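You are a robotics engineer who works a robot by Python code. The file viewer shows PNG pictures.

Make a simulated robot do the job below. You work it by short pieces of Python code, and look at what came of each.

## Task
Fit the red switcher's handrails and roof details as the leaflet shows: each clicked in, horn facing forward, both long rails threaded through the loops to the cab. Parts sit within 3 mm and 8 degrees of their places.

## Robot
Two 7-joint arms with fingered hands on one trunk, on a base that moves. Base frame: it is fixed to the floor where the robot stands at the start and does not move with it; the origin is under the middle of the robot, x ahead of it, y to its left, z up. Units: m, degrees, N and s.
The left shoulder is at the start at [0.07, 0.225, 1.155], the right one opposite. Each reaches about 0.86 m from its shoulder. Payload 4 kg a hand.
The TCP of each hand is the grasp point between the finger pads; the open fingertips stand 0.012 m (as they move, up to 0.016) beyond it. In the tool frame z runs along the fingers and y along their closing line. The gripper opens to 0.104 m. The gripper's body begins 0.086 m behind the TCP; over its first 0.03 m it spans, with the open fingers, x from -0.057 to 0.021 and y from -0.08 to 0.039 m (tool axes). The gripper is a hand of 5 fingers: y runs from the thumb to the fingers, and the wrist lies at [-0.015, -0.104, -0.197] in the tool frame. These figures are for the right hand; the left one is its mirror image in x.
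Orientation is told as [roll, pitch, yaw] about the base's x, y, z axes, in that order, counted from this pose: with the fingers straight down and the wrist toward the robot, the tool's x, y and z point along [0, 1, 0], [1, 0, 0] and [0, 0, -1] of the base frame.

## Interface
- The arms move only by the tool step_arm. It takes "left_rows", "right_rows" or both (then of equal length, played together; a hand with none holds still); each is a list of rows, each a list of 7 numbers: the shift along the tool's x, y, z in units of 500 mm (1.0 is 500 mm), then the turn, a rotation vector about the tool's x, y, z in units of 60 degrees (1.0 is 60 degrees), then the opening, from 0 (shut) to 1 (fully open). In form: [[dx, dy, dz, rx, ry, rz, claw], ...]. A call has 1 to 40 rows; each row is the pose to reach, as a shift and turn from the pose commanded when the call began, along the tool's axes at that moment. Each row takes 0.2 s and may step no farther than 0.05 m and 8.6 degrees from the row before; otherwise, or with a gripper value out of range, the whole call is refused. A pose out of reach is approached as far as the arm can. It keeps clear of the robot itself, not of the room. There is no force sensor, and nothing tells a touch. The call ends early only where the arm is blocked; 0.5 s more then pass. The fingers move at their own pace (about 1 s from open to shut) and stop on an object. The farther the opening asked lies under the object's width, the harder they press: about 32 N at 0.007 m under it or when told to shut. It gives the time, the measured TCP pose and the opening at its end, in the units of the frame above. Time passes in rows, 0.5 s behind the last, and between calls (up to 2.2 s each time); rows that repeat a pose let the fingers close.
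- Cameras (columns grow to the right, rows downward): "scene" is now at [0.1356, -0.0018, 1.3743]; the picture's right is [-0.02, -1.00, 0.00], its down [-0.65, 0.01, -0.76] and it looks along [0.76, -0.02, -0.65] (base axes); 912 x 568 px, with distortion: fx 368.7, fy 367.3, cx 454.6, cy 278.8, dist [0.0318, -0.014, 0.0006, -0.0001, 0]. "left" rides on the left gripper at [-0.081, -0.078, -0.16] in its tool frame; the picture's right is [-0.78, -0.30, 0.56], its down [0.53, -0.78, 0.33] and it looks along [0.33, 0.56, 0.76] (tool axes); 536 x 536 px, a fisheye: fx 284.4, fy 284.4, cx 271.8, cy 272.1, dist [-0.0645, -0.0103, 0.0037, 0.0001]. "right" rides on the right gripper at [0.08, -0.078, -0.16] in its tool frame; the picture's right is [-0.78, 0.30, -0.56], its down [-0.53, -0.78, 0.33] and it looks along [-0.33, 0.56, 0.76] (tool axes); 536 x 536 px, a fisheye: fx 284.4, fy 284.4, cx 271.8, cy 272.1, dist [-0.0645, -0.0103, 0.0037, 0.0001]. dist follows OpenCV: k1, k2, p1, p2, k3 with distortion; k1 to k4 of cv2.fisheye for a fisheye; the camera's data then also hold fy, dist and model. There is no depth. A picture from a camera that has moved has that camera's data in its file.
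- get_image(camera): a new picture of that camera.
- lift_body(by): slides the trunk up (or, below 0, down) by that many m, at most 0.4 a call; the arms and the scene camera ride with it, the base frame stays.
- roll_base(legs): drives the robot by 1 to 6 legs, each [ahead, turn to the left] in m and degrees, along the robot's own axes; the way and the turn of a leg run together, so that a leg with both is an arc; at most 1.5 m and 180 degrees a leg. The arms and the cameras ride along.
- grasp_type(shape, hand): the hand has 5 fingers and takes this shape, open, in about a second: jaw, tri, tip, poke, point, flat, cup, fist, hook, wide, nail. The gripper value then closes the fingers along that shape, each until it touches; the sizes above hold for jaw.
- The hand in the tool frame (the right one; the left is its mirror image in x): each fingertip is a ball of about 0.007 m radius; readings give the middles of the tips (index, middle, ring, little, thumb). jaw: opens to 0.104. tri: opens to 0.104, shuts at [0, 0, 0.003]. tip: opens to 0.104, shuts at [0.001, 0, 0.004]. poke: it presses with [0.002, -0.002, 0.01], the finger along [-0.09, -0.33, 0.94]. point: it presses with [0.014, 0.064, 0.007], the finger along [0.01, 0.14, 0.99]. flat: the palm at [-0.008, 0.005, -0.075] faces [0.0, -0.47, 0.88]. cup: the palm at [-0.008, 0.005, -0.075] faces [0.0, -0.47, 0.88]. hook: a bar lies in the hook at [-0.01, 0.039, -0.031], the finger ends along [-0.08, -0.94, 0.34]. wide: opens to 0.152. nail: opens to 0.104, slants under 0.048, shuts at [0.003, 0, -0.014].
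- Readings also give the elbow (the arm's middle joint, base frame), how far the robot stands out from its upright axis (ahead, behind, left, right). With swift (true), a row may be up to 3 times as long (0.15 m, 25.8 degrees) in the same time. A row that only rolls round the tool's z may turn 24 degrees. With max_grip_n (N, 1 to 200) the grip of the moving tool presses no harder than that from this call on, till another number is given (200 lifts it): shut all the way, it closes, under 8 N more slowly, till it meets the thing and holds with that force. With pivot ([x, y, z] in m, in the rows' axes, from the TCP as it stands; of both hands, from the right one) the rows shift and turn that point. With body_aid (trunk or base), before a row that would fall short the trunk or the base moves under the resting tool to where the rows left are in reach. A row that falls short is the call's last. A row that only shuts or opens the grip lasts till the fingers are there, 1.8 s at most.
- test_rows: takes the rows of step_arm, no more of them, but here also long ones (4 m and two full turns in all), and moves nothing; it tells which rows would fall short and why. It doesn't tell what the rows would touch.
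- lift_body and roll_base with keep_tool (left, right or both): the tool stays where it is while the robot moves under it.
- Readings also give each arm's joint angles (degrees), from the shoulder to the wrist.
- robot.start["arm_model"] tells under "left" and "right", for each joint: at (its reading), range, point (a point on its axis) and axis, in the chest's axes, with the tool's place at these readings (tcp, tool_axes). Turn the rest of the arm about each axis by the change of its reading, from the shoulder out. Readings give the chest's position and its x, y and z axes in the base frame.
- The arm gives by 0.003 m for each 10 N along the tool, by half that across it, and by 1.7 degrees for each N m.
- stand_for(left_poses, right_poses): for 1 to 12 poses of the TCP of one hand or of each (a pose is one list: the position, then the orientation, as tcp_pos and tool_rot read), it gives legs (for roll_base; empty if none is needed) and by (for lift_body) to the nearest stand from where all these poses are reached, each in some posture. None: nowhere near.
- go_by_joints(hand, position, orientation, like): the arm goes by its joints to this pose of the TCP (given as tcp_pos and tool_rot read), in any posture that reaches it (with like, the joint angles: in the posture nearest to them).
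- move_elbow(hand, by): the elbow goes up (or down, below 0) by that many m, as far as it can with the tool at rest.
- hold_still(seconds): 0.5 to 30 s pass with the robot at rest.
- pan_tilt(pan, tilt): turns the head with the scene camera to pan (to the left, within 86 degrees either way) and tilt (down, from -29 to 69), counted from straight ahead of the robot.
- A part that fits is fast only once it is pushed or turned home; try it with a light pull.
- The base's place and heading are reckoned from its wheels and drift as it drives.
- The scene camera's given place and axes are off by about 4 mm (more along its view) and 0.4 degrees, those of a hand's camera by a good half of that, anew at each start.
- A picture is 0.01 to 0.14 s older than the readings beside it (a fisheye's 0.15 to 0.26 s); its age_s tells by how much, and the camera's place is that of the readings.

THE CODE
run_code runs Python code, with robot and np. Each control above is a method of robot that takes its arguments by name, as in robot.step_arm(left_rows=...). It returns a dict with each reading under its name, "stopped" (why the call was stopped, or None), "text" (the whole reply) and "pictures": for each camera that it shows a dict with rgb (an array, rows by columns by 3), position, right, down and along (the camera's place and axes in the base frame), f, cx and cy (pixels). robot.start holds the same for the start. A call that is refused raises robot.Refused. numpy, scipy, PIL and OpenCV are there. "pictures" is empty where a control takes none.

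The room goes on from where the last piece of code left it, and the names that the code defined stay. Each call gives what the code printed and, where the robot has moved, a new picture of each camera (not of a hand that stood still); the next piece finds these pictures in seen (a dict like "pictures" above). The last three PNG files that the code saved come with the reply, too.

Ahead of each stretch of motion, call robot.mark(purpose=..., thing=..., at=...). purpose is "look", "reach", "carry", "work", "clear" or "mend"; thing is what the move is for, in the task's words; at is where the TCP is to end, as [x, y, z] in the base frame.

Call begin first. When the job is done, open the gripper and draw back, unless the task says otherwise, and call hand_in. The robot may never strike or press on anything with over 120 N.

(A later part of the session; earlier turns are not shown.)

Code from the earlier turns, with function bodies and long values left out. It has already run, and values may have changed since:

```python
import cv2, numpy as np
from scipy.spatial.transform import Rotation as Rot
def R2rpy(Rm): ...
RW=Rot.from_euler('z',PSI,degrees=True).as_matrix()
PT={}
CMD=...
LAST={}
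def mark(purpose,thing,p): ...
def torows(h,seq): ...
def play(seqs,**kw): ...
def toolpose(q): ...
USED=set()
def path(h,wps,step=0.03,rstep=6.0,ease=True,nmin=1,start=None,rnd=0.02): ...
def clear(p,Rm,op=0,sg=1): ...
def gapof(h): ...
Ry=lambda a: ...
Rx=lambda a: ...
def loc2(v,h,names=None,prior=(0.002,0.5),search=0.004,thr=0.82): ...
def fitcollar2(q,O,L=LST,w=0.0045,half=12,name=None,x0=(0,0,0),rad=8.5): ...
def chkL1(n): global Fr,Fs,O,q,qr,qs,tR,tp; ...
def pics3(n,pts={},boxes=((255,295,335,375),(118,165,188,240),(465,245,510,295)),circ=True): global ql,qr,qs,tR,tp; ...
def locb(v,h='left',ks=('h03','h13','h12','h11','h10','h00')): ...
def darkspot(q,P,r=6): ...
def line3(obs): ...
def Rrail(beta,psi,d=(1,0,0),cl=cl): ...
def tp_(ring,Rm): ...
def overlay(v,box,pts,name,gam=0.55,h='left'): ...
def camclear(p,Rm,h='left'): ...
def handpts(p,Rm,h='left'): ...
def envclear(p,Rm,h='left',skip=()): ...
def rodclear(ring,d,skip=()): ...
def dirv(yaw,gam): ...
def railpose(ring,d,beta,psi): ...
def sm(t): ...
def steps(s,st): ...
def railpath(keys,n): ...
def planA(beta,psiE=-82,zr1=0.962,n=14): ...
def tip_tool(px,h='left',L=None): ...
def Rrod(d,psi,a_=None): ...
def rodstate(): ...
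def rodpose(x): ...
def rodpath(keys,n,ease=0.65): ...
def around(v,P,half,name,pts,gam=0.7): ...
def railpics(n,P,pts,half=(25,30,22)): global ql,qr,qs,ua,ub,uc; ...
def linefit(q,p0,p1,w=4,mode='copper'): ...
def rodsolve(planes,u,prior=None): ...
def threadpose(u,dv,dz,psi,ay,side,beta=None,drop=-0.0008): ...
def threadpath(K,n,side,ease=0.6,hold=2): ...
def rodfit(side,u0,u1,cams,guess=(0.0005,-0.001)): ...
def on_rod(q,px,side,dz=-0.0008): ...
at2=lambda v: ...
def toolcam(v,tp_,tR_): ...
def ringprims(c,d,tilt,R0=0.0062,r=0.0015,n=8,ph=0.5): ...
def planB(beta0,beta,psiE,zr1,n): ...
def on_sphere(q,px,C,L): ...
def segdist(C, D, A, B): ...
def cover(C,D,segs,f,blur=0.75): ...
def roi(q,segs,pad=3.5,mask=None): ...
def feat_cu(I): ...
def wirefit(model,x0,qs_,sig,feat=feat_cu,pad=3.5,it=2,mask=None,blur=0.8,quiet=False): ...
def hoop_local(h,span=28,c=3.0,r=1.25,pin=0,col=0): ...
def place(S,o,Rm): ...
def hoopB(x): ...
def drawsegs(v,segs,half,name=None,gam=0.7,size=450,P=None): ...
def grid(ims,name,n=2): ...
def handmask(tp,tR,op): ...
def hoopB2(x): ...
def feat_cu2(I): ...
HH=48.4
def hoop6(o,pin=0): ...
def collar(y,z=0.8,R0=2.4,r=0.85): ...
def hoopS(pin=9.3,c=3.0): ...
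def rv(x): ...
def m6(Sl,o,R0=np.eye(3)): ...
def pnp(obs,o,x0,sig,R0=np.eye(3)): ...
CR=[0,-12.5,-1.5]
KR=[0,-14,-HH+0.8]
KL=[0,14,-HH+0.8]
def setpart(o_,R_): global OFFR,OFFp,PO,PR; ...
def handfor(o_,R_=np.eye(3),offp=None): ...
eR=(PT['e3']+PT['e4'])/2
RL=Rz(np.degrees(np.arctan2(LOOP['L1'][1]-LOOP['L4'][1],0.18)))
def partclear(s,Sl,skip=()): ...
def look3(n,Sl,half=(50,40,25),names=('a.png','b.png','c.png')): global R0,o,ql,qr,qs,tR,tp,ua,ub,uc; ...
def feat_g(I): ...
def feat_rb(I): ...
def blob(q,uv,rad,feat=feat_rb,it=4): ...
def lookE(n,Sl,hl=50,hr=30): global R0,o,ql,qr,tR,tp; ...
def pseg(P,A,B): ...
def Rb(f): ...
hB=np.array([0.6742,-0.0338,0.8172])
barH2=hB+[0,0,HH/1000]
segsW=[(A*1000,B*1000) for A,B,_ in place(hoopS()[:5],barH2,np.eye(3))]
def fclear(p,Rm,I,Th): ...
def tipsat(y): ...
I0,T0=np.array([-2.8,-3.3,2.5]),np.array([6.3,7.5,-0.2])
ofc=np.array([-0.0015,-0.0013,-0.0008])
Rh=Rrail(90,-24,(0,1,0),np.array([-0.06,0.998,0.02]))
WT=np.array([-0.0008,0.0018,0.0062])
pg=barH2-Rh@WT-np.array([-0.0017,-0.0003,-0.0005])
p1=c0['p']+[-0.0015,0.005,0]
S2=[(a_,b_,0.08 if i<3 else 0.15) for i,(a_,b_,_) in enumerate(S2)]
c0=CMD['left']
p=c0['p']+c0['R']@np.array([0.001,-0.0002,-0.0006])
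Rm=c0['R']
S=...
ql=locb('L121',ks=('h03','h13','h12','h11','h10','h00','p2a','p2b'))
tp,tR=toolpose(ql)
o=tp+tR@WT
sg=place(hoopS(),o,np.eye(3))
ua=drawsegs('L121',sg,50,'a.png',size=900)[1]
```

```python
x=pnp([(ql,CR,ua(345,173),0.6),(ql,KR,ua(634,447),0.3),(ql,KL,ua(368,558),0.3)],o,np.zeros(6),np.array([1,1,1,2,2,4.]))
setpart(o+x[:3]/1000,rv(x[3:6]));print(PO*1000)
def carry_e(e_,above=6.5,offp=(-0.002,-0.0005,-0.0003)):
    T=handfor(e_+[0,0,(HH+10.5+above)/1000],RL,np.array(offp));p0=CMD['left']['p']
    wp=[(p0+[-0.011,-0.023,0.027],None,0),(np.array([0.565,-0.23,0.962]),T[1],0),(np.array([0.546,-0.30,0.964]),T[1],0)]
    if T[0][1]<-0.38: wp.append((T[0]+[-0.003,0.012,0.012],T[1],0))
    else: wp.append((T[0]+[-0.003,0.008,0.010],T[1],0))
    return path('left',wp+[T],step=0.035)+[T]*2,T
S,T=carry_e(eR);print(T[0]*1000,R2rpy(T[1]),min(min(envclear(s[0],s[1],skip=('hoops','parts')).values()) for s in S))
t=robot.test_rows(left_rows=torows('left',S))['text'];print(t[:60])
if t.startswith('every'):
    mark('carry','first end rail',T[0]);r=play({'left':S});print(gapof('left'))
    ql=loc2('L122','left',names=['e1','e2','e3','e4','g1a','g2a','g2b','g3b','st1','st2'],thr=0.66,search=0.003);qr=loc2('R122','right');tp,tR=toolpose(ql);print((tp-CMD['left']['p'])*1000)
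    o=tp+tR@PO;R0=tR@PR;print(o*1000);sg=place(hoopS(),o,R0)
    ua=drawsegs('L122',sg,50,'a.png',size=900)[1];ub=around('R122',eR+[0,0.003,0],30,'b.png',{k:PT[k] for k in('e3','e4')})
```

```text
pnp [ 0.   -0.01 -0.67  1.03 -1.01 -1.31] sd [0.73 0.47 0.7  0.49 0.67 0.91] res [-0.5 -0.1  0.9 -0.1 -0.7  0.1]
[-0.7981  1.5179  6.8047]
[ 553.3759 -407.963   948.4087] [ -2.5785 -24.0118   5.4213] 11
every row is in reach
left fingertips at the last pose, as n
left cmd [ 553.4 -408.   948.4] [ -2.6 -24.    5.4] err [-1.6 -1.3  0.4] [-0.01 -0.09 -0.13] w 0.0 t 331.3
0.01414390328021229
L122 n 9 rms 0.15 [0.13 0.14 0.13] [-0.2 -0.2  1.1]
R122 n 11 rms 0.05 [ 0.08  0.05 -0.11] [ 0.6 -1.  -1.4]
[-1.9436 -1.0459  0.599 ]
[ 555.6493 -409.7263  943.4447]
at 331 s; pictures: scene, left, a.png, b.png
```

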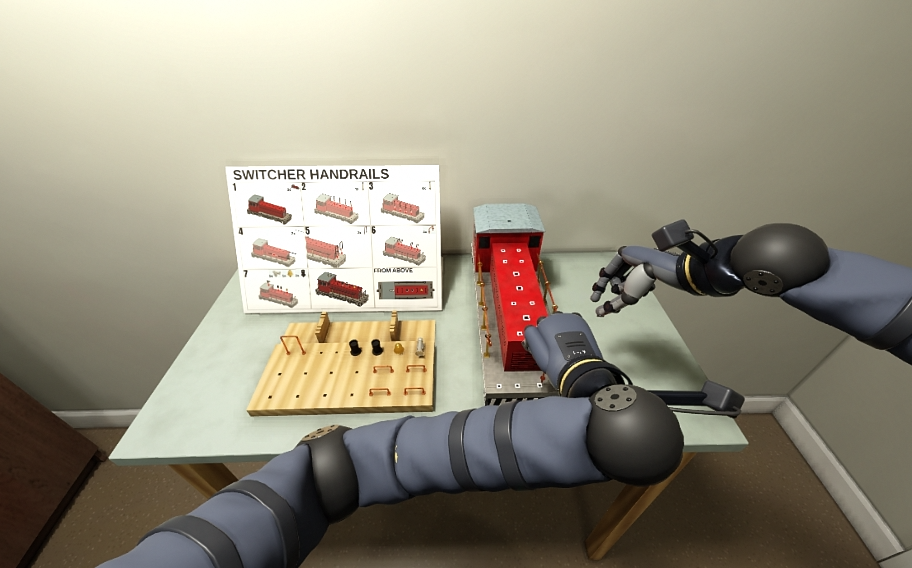

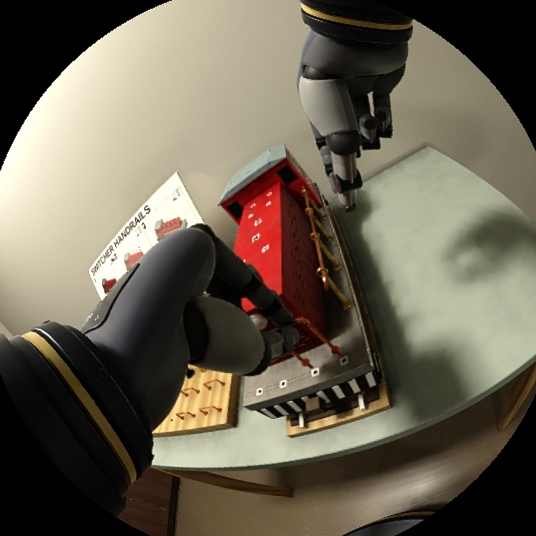

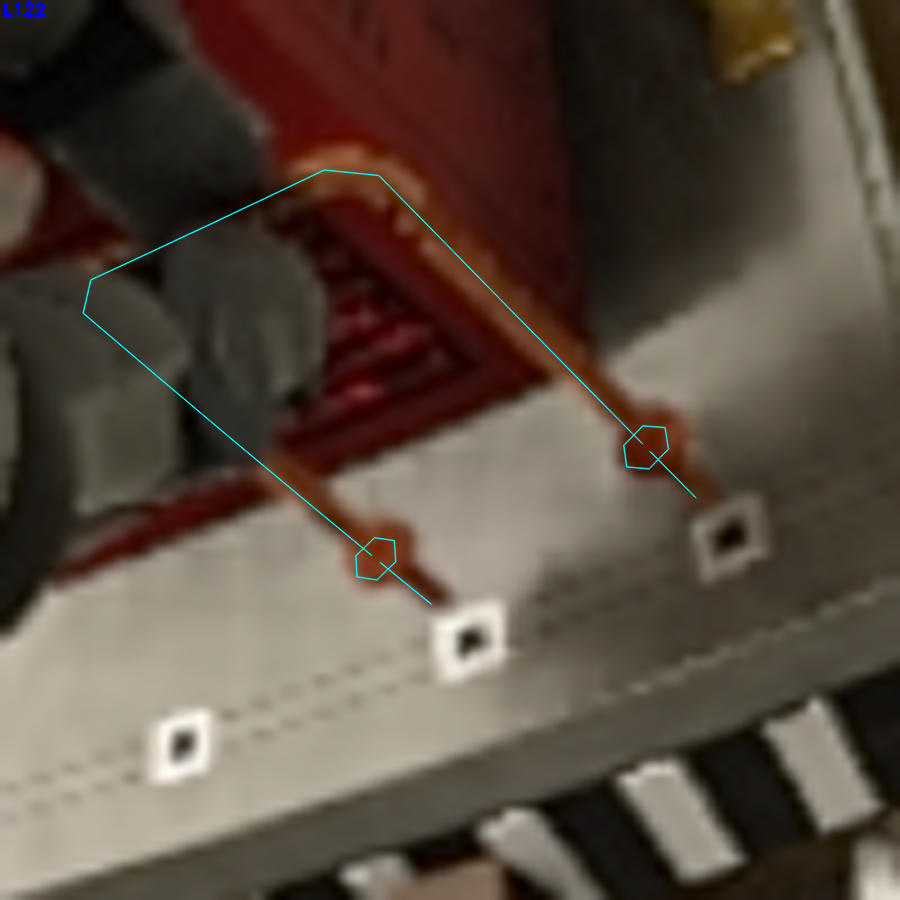

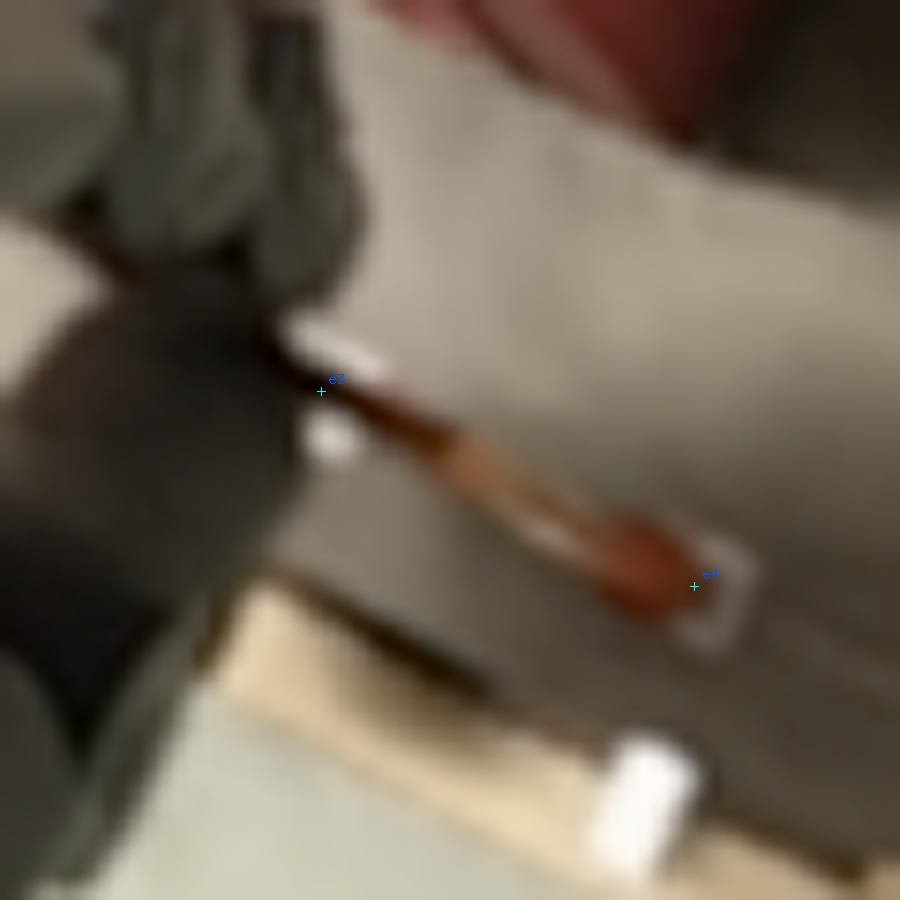

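```python
print(np.round(np.array(LAST['left_fingertips'])[[0,4]]*1000,1))
kr=blob(ql,ua(652,441),5);kl=blob(ql,ua(382,555),5);print(kr,kl)
def pins(o1,R1,ks,half=14,L=None):
    for y,k in zip((half,-half),ks): print(k,((o1+R1@np.array([0,y,-(L or HH+10.5)])/1000-PT[k])*1000).round(2),end=' ')
    print('rot',np.degrees(Rot.from_matrix(R1).as_rotvec()).round(2))
x=pnp([(ql,CR,ua(357,168),0.6),(ql,KR,kr,0.2),(ql,KL,kl,0.2),(qr,KR,ub(648,567),0.4),(qr,CR,ub(470,465),0.8),(qr,[0,-6,0],ub(345,398),0.8),(qr,[0,9,0],ub(85,250),0.9)],o,np.zeros(6),np.array([1.5,1.5,1.5,2,2,2]),R0)
o1=o+x[:3]/1000;R1=rv(x[3:6])@R0;pins(o1,R1,('e3','e4'));sg=place(hoopS(),o1,R1)
grid([drawsegs('L122',sg,50)[0],drawsegs('R122',sg,30)[0]],'a.png')
```

```text
[[-1.4  6.4  4.3]
 [ 0.4 -7.6  3.4]]
[335.2021 349.8422] [304.8429 361.8436]
pnp [-1.23 -1.87  0.87  0.88 -0.95 -0.41] sd [0.38 0.34 0.42 0.41 0.47 0.55] res [ 2.   0.4  0.2 -0.2 -0.5  0.2  0.9  0.5 -1.5 -0.9 -1.  -0.9  0.1 -0.5]
e3 [-0.34 -1.5   8.49] e4 [-0.63 -1.5   8.04] rot [ 0.9  -0.69 -0.73]
at 331 s; pictures: a.png
```

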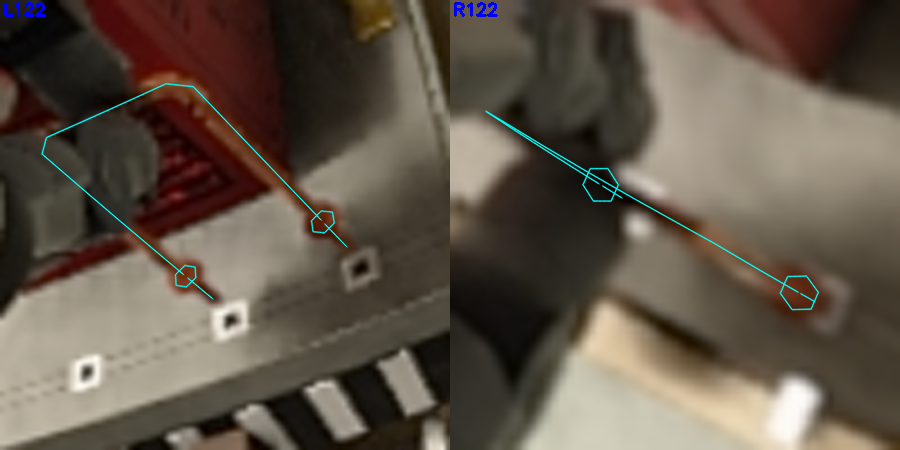

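```python
Rf=rv([0.6,-0.5,-0.5]);of=eR+np.array([-0.45,-1.3,8.1])/1000+Rf@np.array([0,0,HH+10.5])/1000
setpart(of,Rf);T=handfor(eR+[0,0,(HH+10.5+3.0)/1000],RL);c0=CMD['left'];print((T[0]-c0['p'])*1000)
S=[(c0['p']+(T[0]-c0['p'])*[0.7,0.7,0.3],T[1],0),(c0['p']+(T[0]-c0['p'])*[1,1,0.75],T[1],0),T,T,T]
r=play({'left':S});print(gapof('left'))
def lookP(n,e_,ks):
    global ql,qr,tp,tR,o,R0,ua,ub
    ql=loc2('L%d'%n,'left',names=[k for k in ['e1','e2','e3','e4','g1a','g2a','g2b','g3b','g3a','st1','st2'] if k not in USED and k not in ks],thr=0.66,search=0.003);qr=loc2('R%d'%n,'right');tp,tR=toolpose(ql);print('tool-cmd',((tp-CMD['left']['p'])*1000).round(1))
    o=tp+tR@PO;R0=tR@PR;pins(o,R0,ks)
    ua=around('L%d'%n,e_+[0,0,0.008],28,'a.png',{k:PT[k] for k in ks});ub=around('R%d'%n,e_,30,'b.png',{k:PT[k] for k in ks})
lookP(123,eR,('e3','e4'))
```

```text
[ 0.9953  1.9441 -5.0884]
left cmd [ 554.4 -406.   943.3] [ -3.2 -23.5   6. ] err [-0.3 -1.4  0.2] [ 0.17 -0.03  0.03] w 0.0 t 332.4
0.01414390328021229
L123 n 8 rms 0.13 [-0.09 -0.13  0.11] [-0.4  0.1  1.1]
R123 n 11 rms 0.05 [ 0.05  0.03 -0.1 ] [ 0.6 -1.  -1.4]
tool-cmd [-1.8 -1.  -0.1]
e3 [0.2  0.31 2.31] e4 [0.31 0.31 2.2 ] rot [ 0.21 -0.05  0.09]
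at 332 s; pictures: scene, left, a.png, b.png
```

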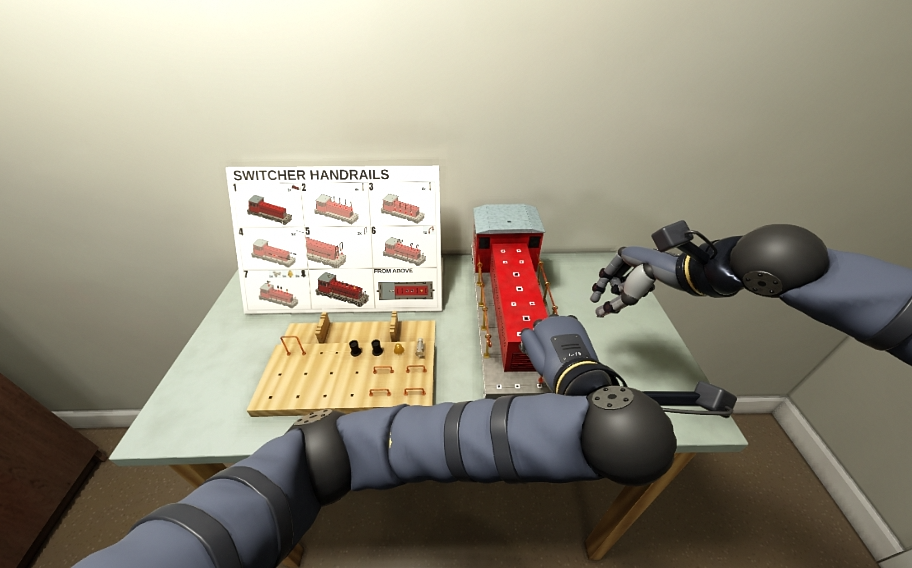

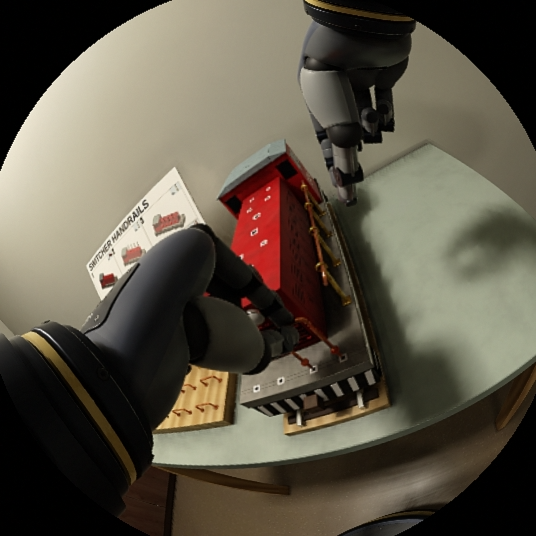

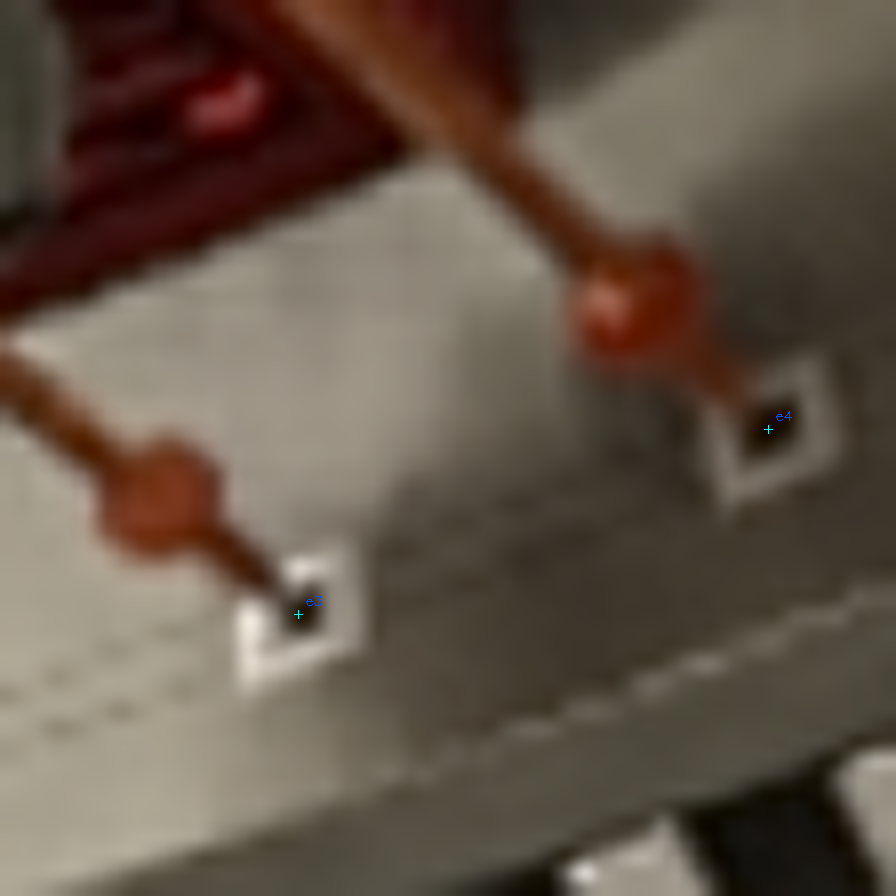

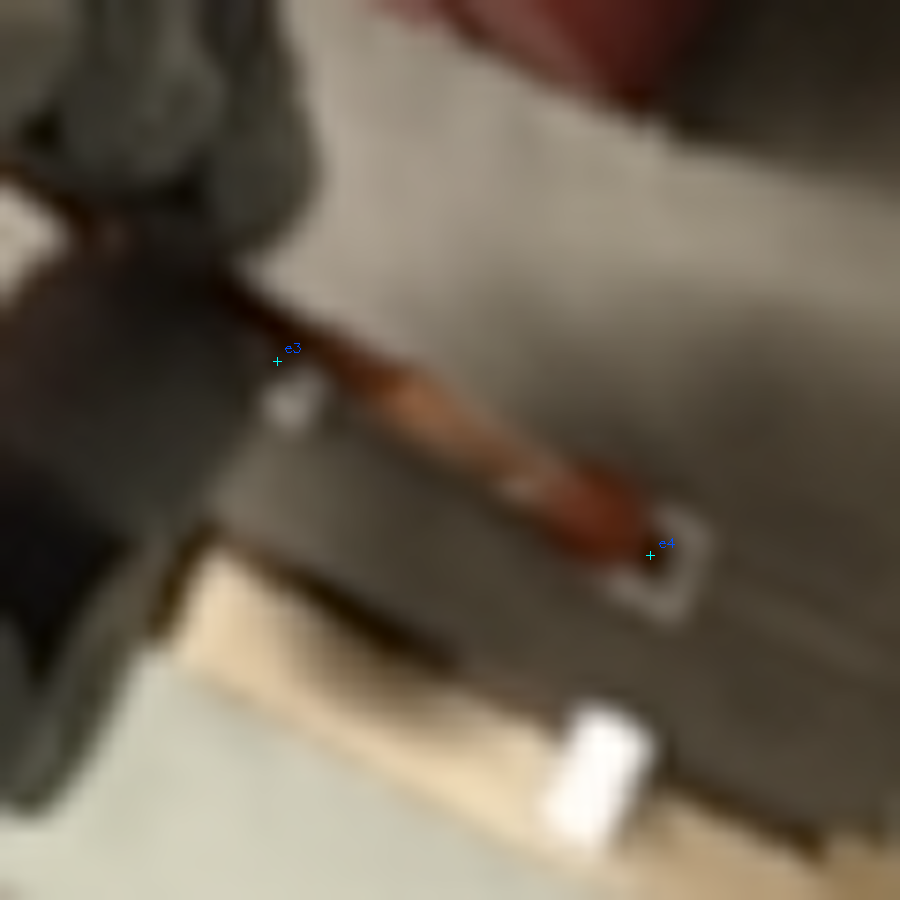

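```python
x=pnp([(ql,KR,blob(ql,ua(635,300),5),0.2),(ql,KL,blob(ql,ua(160,500),5),0.2),(qr,KR,ub(597,518),0.4)],o,np.zeros(6),np.array([0.8,0.8,0.8,0.5,0.5,1]),R0)
o1=o+x[:3]/1000;R1=rv(x[3:6])@R0;pins(o1,R1,('e3','e4'));setpart(o1,R1)
pe_=o1+R1@np.array([0,0,-HH-10.5])/1000-eR
c0=CMD['left'];p=c0['p']-[pe_[0],pe_[1],0];Rm=c0['R'];dz=pe_[2]*1000+10.5;zseat=p[2]-dz/1000;print(pe_*1000,zseat)
S=[(p+[0,0,-z/1000],Rm,0) for z in(0.5,1.8,3.8,6.5,9.5,dz-1,dz,dz,dz)]
mark('work','first end rail',S[-1][0]);r=play({'left':S});print(gapof('left'),np.round(np.array(LAST['left_fingertips'])[[0,4]]*1000,1))
lookE(124,hoopS())
```

```text
pnp [ 0.18  0.18 -0.1   0.03 -0.06 -0.39] sd [0.44 0.37 0.42 0.41 0.45 0.52] res [-0.1 -0.  -0.3  0.2  1.2  0.3]
e3 [0.54 0.52 2.21] e4 [0.46 0.52 2.09] rot [ 0.24 -0.11 -0.3 ]
[0.5002 0.5235 2.1539] 0.930666497890829
left cmd [ 553.9 -406.5  930.7] [ -3.2 -23.5   6. ] err [-0.6  0.1  0.5] [ 0.17 -0.03 -0.17] w 0.0 t 334.3
0.01414390328021229 [[-1.4  6.4  4.3]
 [ 0.4 -7.6  3.4]]
L124 n 7 rms 0.06 [-0.11  0.05  0.02] [0.9 0.3 0.7]
R124 n 11 rms 0.05 [ 0.06  0.09 -0.14] [ 0.7 -0.9 -0.8]
tool-cmd [-0.9 -0.3 -0.1]
part [ 556.3 -408.8  925.6]
at 334 s; pictures: scene, left, a.png, b.png
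```

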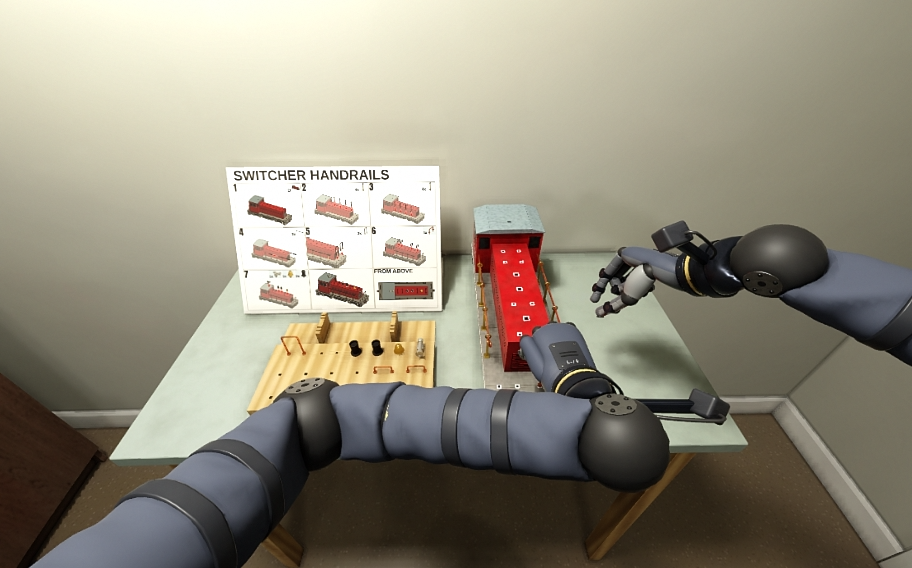

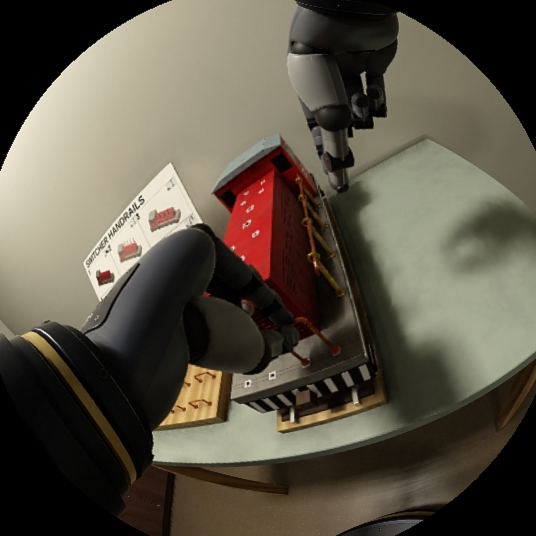

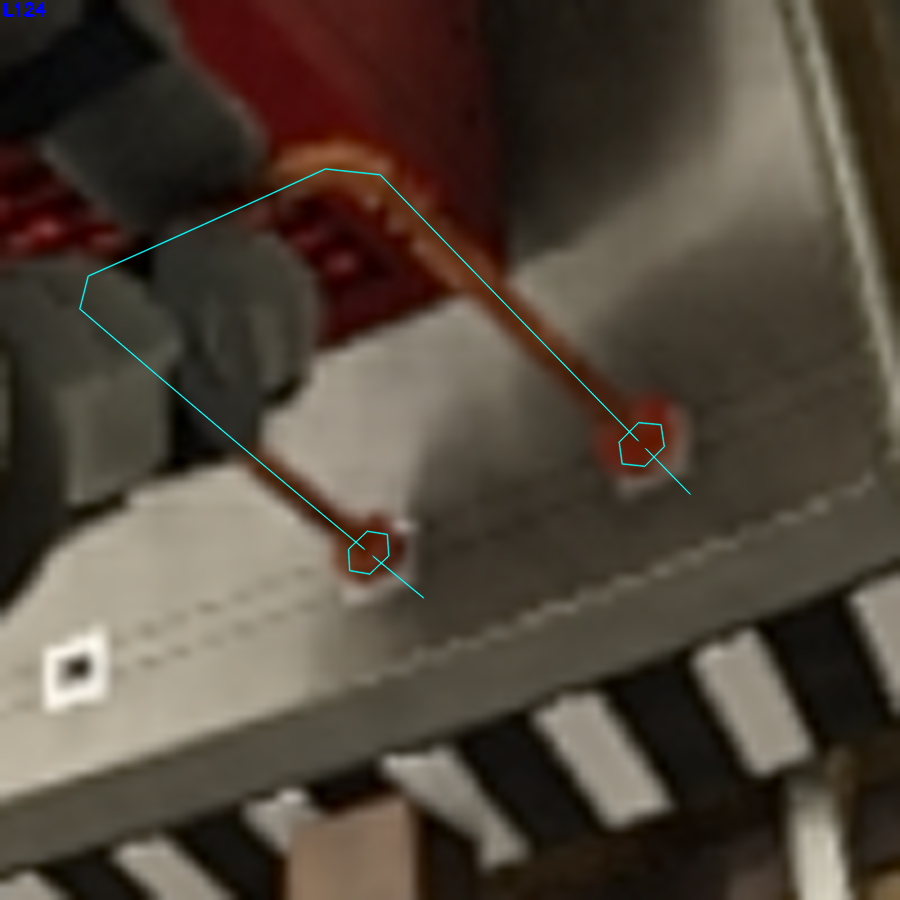

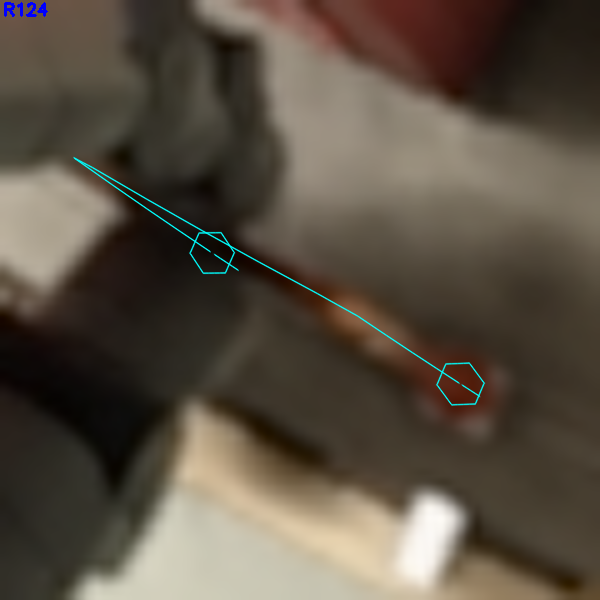

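```python
GT=np.array([-0.0008,0.0002,0.0118])
def press_rows(bar,Rm,offp,depth=4.5,start=None):
    c0=CMD['left'];p=c0['p'];pc=bar-Rm@GT-offp;up=pc+[0,0,0.004]
    S=[(p,Rm,0.12),(p,Rm,0.12),((p+up)/2-0.001*Rm[:,2],Rm,0.12),(up,Rm,0.12),(up,Rm,0),(up,Rm,0)]
    S+=[(pc+[0,0,z/1000],Rm,0) for z in(2,-0.5,-2.8,-depth,-depth,-depth)];return S,pc
bar=eR+[0,0,HH/1000];offE=np.array([-0.0013,-0.0006,-0.0001]);Rm=CMD['left']['R']
S,pc=press_rows(bar,Rm,offE);print((pc-CMD['left']['p'])*1000)
mark('work','first end rail',S[-1][0]);r=play({'left':S},max_grip_n=5);print(gapof('left'),np.round(np.array(LAST['left_fingertips'])[[0,4]]*1000,1))
USED|={'e3','e4'}
ql=loc2('L125','left',names=['e1','e2','g1a','g2a','g2b','g3b','g3a','st1','st2'],thr=0.66,search=0.004);qr=loc2('R125','right');tp,tR=toolpose(ql);print('tool-cmd',((tp-CMD['left']['p'])*1000).round(1),'bar in tool',tR.T@(bar-tp)*1000)
sg=place(hoopS(0.1),bar,RL);drawsegs('L125',sg,50,'a.png',size=900);drawsegs('R125',sg,30,'b.png',size=600)
```

```text
[-1.9323 -1.0913  5.6863]
left cmd [ 551.9 -407.6  931.9] [ -3.2 -23.5   6. ] err [-1.1  0.8  2.6] [ 0.01 -0.25 -0.15] w 0.0 t 338.4
0.008891569040388765 [[-1.8  5.3  4.3]
 [ 0.3 -3.   1.9]]
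L125 n 8 rms 0.14 [-0.07 -0.02  0.15] [ 0.2 -0.1  0.8]
R125 n 11 rms 0.04 [ 0.04  0.14 -0.16] [ 0.6 -0.5 -0.9]
tool-cmd [-2.2 -0.9  3.1] bar in tool [-0.6667  1.4937 10.9734]
at 338 s; pictures: scene, left, a.png, b.png
```

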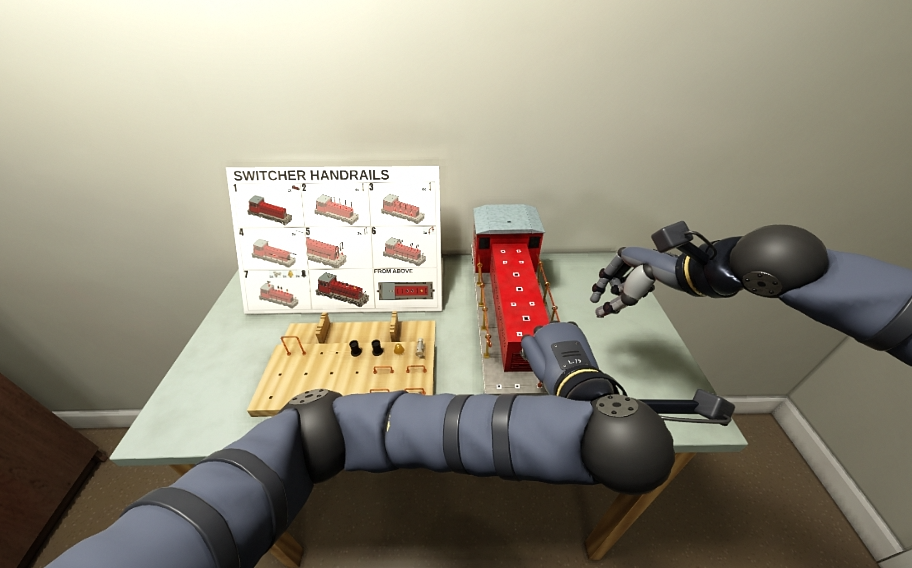

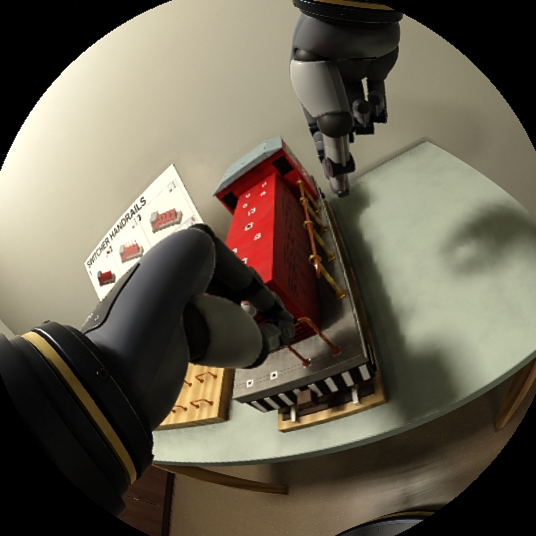

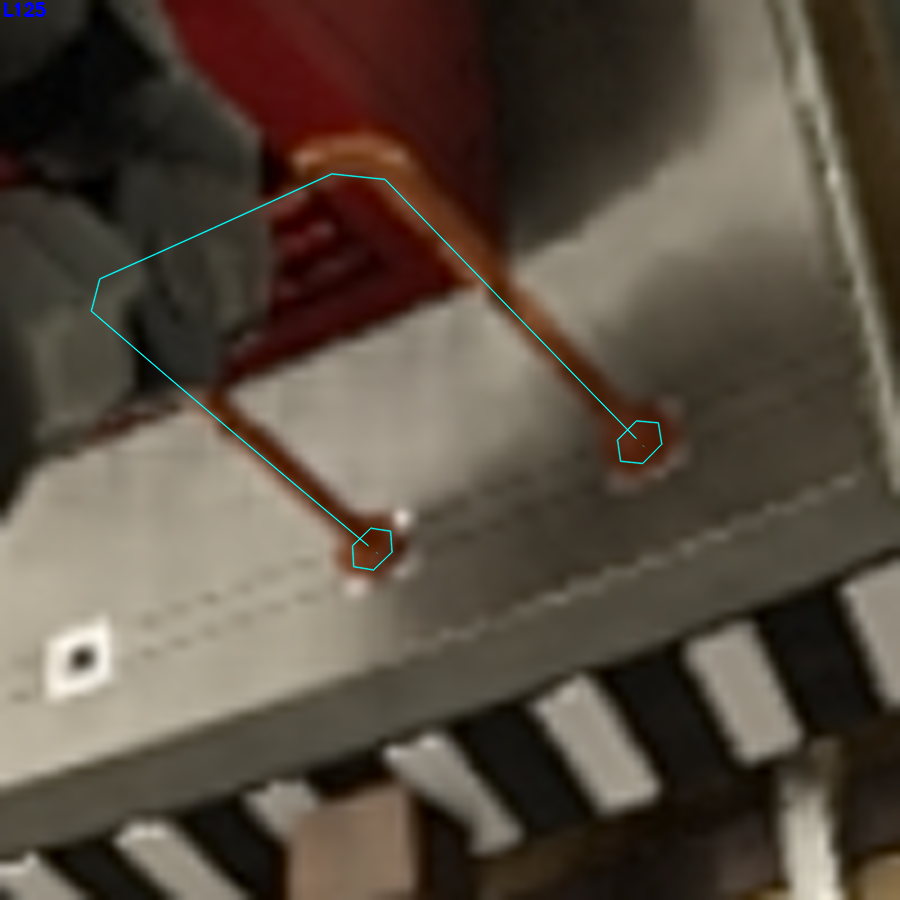

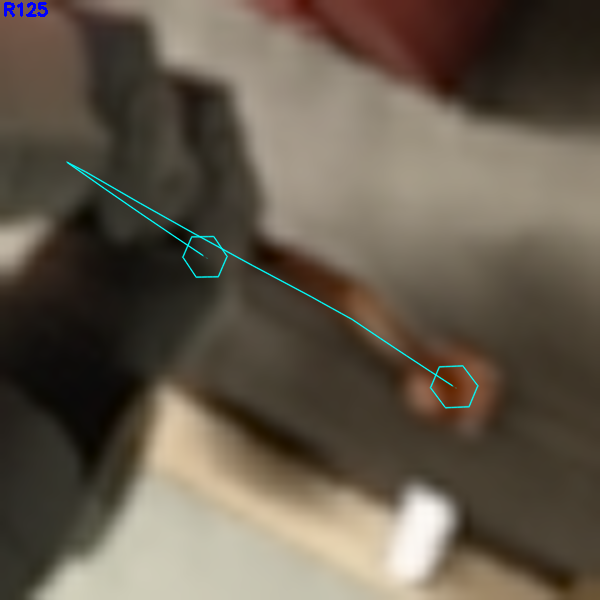

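```python
def pull_rows(bar,Rm,offp,pc,wz=5.5,pull=3.5):
    pp=bar-Rm@np.array([-0.0008,0.0015,wz/1000])-offp;up=pc+[0,0,0.002]
    S=[(pc-[0,0,0.001],Rm,0),(up,Rm,0),(up,Rm,0.12),((up+pp)/2,Rm,0.12),(pp,Rm,0.12),(pp,Rm,0),(pp,Rm,0),(pp,Rm,0)]
    return S+[(pp+[0,0,z/1000],Rm,0) for z in(pull/2,pull,pull,pull)],pp
S,pp=pull_rows(bar+[0.0007,0,0],Rm,offE,pc)
mark('work','first end rail',S[-1][0]);r=play({'left':S},max_grip_n=4);print(gapof('left'),np.round(np.array(LAST['left_fingertips'])[[0,4]]*1000,1))
ql=loc2('L126','left',names=['e1','e2','g1a','g2a','g2b','g3b','g3a','st1','st2'],thr=0.66,search=0.004);qr=loc2('R126','right');tp,tR=toolpose(ql);print('tool-cmd',((tp-CMD['left']['p'])*1000).round(1),'bar in tool',tR.T@(bar-tp)*1000)
drawsegs('L126',sg,50,'a.png',size=900);drawsegs('R126',sg,30,'b.png',size=600)
```

```text
left cmd [ 554.  -407.8  933.6] [ -3.2 -23.5   6. ] err [-1.4  0.4 -0.1] [0.05 0.16 0.09] w 0.0 t 342.7
0.013654669530969981 [[-1.8  5.3  4.3]
 [ 0.2 -8.1  2.6]]
L126 n 8 rms 0.11 [-0.02  0.05  0.1 ] [ 0.5 -0.4  0.7]
R126 n 11 rms 0.05 [ 0.07  0.04 -0.09] [ 0.6 -1.  -1.4]
tool-cmd [-2.  -0.  -0.5] bar in tool [-1.2236  0.1985  8.3764]
at 343 s; pictures: scene, a.png, b.png
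```

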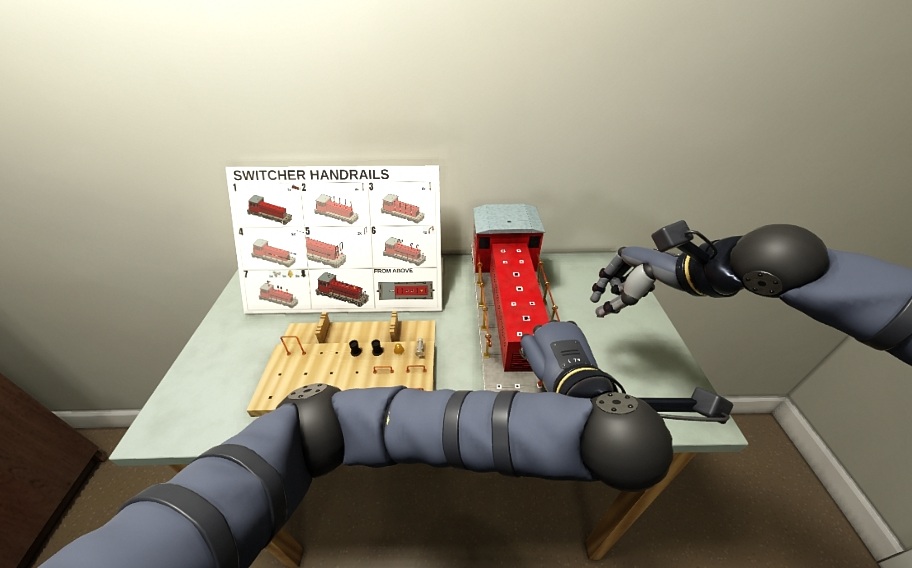

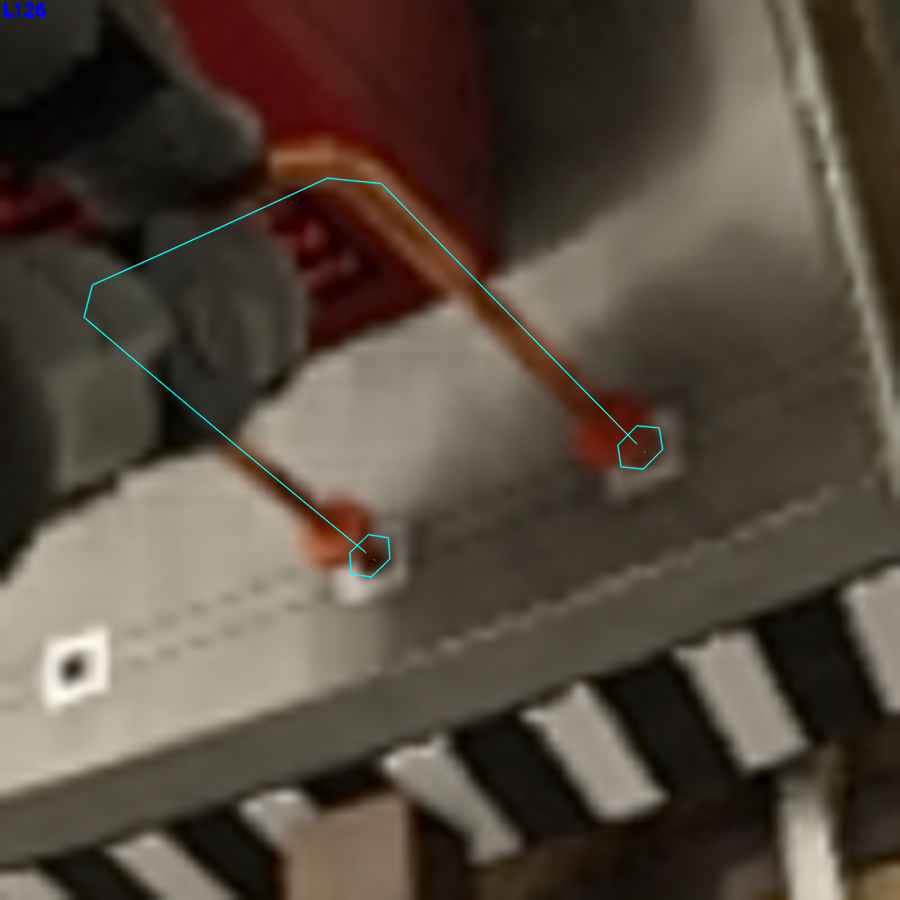

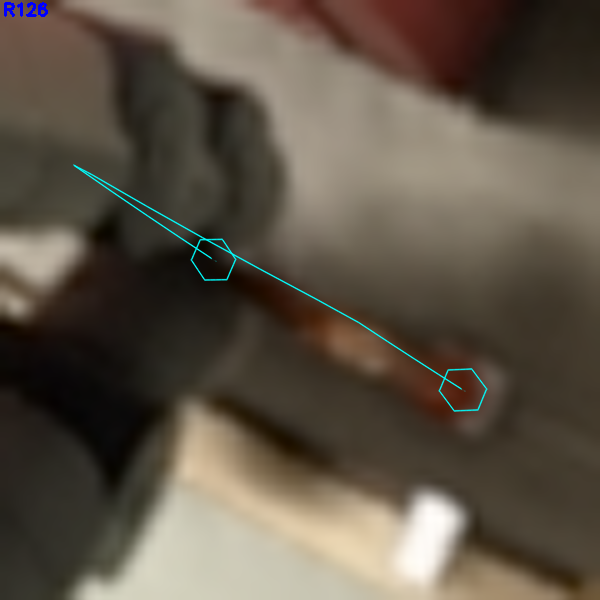

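```python
for ps in(-8,-12,-15):
    Rp=Rrail(90,ps,(0,1,0),np.array([-0.15,0.99,0.0]));pcx=bar-Rp@np.array([-0.0008,0.0012,0.0112]);print(ps,R2rpy(Rp),clear(pcx,Rp,-2,-1),clear(pcx+[0,0,0.004],Rp,6,-1),envclear(pcx,Rp)['lamp'])
Rp=Rrail(90,-13,(0,1,0),np.array([-0.15,0.99,0.0]));pcx=bar-Rp@np.array([-0.0008,0.0012,0.0112])-offE
print(robot.test_rows(left_rows=torows('left',path('left',[(pcx,Rp,0),(pcx-[0,0,0.009],Rp,0)])))['text'][:200])
```

```text
-8 [-1.2077 -7.9089  8.7104] {'cab': 247.2, 'roof': 243.1, 'roof2': 243.1, 'hood': 5.0} {'cab': 242.9, 'roof': 238.7, 'roof2': 238.7, 'hood': 0.8} 14
-12 [ -1.8262 -11.8622   8.8167] {'cab': 250.5, 'roof': 246.3, 'roof2': 246.3, 'hood': 7.2} {'cab': 246.2, 'roof': 242.0, 'roof2': 242.0, 'hood': 2.8} 14
-15 [ -2.3016 -14.8264   8.9264] {'cab': 253.0, 'roof': 248.8, 'roof2': 248.8, 'hood': 8.9} {'cab': 248.8, 'roof': 244.6, 'roof2': 244.6, 'hood': 4.2} 15
left hand would fall short: row 3 (row 3: the arm would meet the robot's body; short by 0.007 m and 4.0 degrees; another posture of the arm reaches the last pose; with body_aid the robot looks for a p
at 343 s; pictures: scene
```

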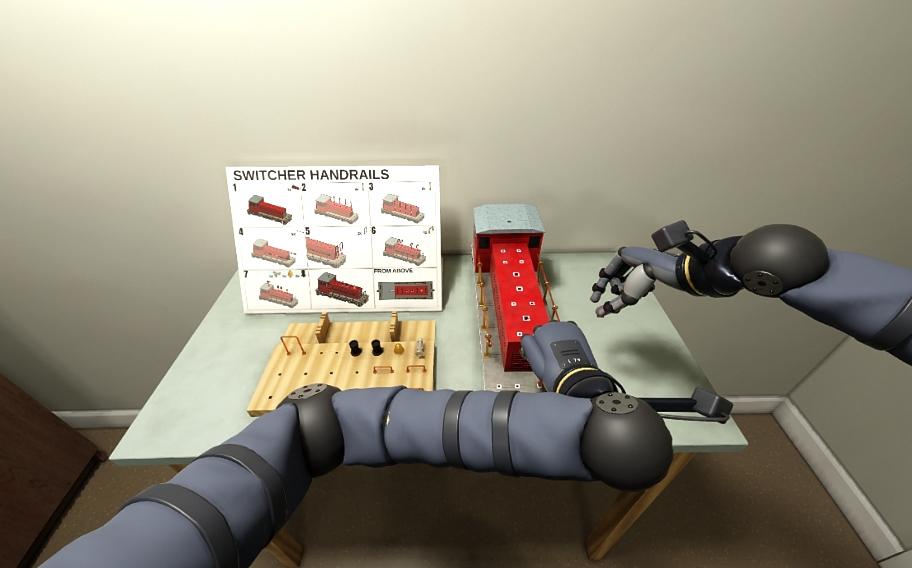

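```python
print(LAST['left_joint angles'],RW.T@np.array(LAST['left_elbow']),RW.T@np.array(LAST['right_elbow']))
for ps in(-13,-16,-19):
  for clx in(-0.15,-0.05):
    Rp=Rrail(90,ps,(0,1,0),np.array([clx,0.99,0.0]));pcx=bar-Rp@np.array([-0.0008,0.0012,0.0112])-offE
    Sx=path('left',[(pcx,Rp,0),(pcx-[0,0,0.009],Rp,0)],nmin=6);print(ps,clx,robot.test_rows(left_rows=torows('left',Sx))['text'][:130])
Rp=Rrail(90,-13,(0,1,0),np.array([-0.15,0.99,0.0]));pcx=bar-Rp@np.array([-0.0008,0.0012,0.0112])-offE;Sx=path('left',[(pcx,Rp,0),(pcx-[0,0,0.009],Rp,0)],nmin=6)
SRx=path('right',[(CMD['right']['p']+[0.02,-0.05,0],None,None)],nmin=3);SRx+=[SRx[-1]]*(6-len(SRx))
print(robot.test_rows(left_rows=torows('left',Sx),right_rows=torows('right',SRx))['text'][:200])
```

```text
[56.7, -9.8, -82.2, 103.3, -6.0, -115.2, 84.7] [ 0.4435 -0.1108  0.9805] [ 0.2871 -0.7906  1.1203]
-13 -0.15 left hand would fall short: row 5, 6 (row 5: the arm would meet the robot's body; short by 0.002 m and 5.0 degrees; another postur
-13 -0.05 every row is in reach
left fingertips at the last pose, as now bent (base frame): [[0.629, -0.289, 0.924], [0.605, -0.284, 0.98], 
-16 -0.15 left hand would fall short: row 5, 6 (row 5: the arm would meet the robot's body; short by 0.003 m and 2.0 degrees; another postur
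-16 -0.05 every row is in reach
left fingertips at the last pose, as now bent (base frame): [[0.629, -0.289, 0.925], [0.602, -0.284, 0.979],
-19 -0.15 left hand would fall short: row 5 (row 5: the arm would meet the robot's body; short by 0.004 m and 1.0 degrees; another posture o
-19 -0.05 every row is in reach
left fingertips at the last pose, as now bent (base frame): [[0.628, -0.29, 0.925], [0.599, -0.285, 0.977], 
left hand would fall short: row 5, 6 (row 5: the arm would meet the robot's body; short by 0.002 m and 5.0 degrees; another posture of the arm reaches the last pose; with body_aid the robot looks for
at 343 s; pictures: scene
```

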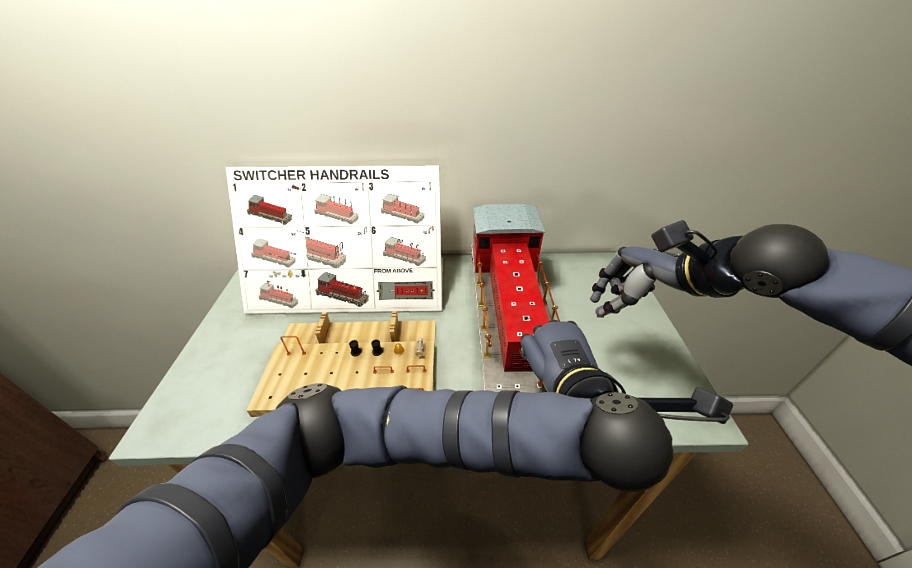

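```python
Rp=Rrail(90,-14,(0,1,0),np.array([-0.06,0.99,0.0]));GT=np.array([-0.0008,0.0012,0.0115]);offE=np.array([-0.0018,-0.0004,0])
pc=bar-Rp@GT-offE;c0=CMD['left'];Rm=c0['R'];p=pp+[0.0007,0,0]
S=[(p+[0,0,z/1000],Rm,0) for z in(6.5,8.8,6,2.5,0.3)]+[(p+[0,0,0.0003],Rm,0.12)]*2
up=pc+[0,0,0.004];Rmid=Rm@Rot.from_rotvec(0.4*Rot.from_matrix(Rm.T@Rp).as_rotvec()).as_matrix()
S+=[((p+up)/2+[-0.0007,0,0],Rmid,0.12),(up,Rp,0.10),(up,Rp,0),(up,Rp,0)]+[(pc+[0,0,z/1000],Rp,0) for z in(2,-1,-4,-6.5,-8.3,-8.3,-8.3)]
t=robot.test_rows(left_rows=torows('left',S))['text'];print(t[:100],max(s[1] for s in steps(S,(c0['p'],c0['R']))))
if t.startswith('every'):
    mark('work','first end rail',S[-1][0]);r=play({'left':S[:8]});r=play({'left':S[8:]},max_grip_n=6.5);print(gapof('left'),np.round(np.array(LAST['left_fingertips'])[[0,4]]*1000,1))
    ql=loc2('L127','left',names=['e1','e2','g1a','g2a','g2b','g3b','g3a','st1','st2'],thr=0.66,search=0.005);qr=loc2('R127','right');tp,tR=toolpose(ql);print('tool-cmd',((tp-CMD['left']['p'])*1000).round(1),'bar in tool',tR.T@(bar-tp)*1000)
    drawsegs('L127',sg,50,'a.png',size=900);drawsegs('R127',sg,30,'b.png',size=600)
```

```text
every row is in reach
left fingertips at the last pose, as now bent (base frame): [[0.63, -0.29, 0.9 5.9
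left cmd [ 553.4 -407.9  935.2] [ -2.2 -19.7   5. ] err [ 0.1 -0.3 -1.6] [ 0.27 -0.   -0.18] w 0.0116 t 345.5
left cmd [ 553.5 -408.   928. ] [ -0.9 -14.    3.5] err [-1.3 -1.   7.5] [-0.3  -0.45  0.17] w 0.0 t 347.8
0.008857200460642178 [[-2.2  3.9  4. ]
 [ 1.8 -4.   3.8]]
L127 n 8 rms 0.09 [-0.12  0.01  0.08] [ 1.7 -0.9  1. ]
R127 n 11 rms 0.05 [0.01 0.17 0.07] [-0.1  0.2 -1.2]
tool-cmd [-2.1 -1.4  7.8] bar in tool [ 0.2453  1.6412 11.007 ]
at 348 s; pictures: scene, left, a.png, b.png
```

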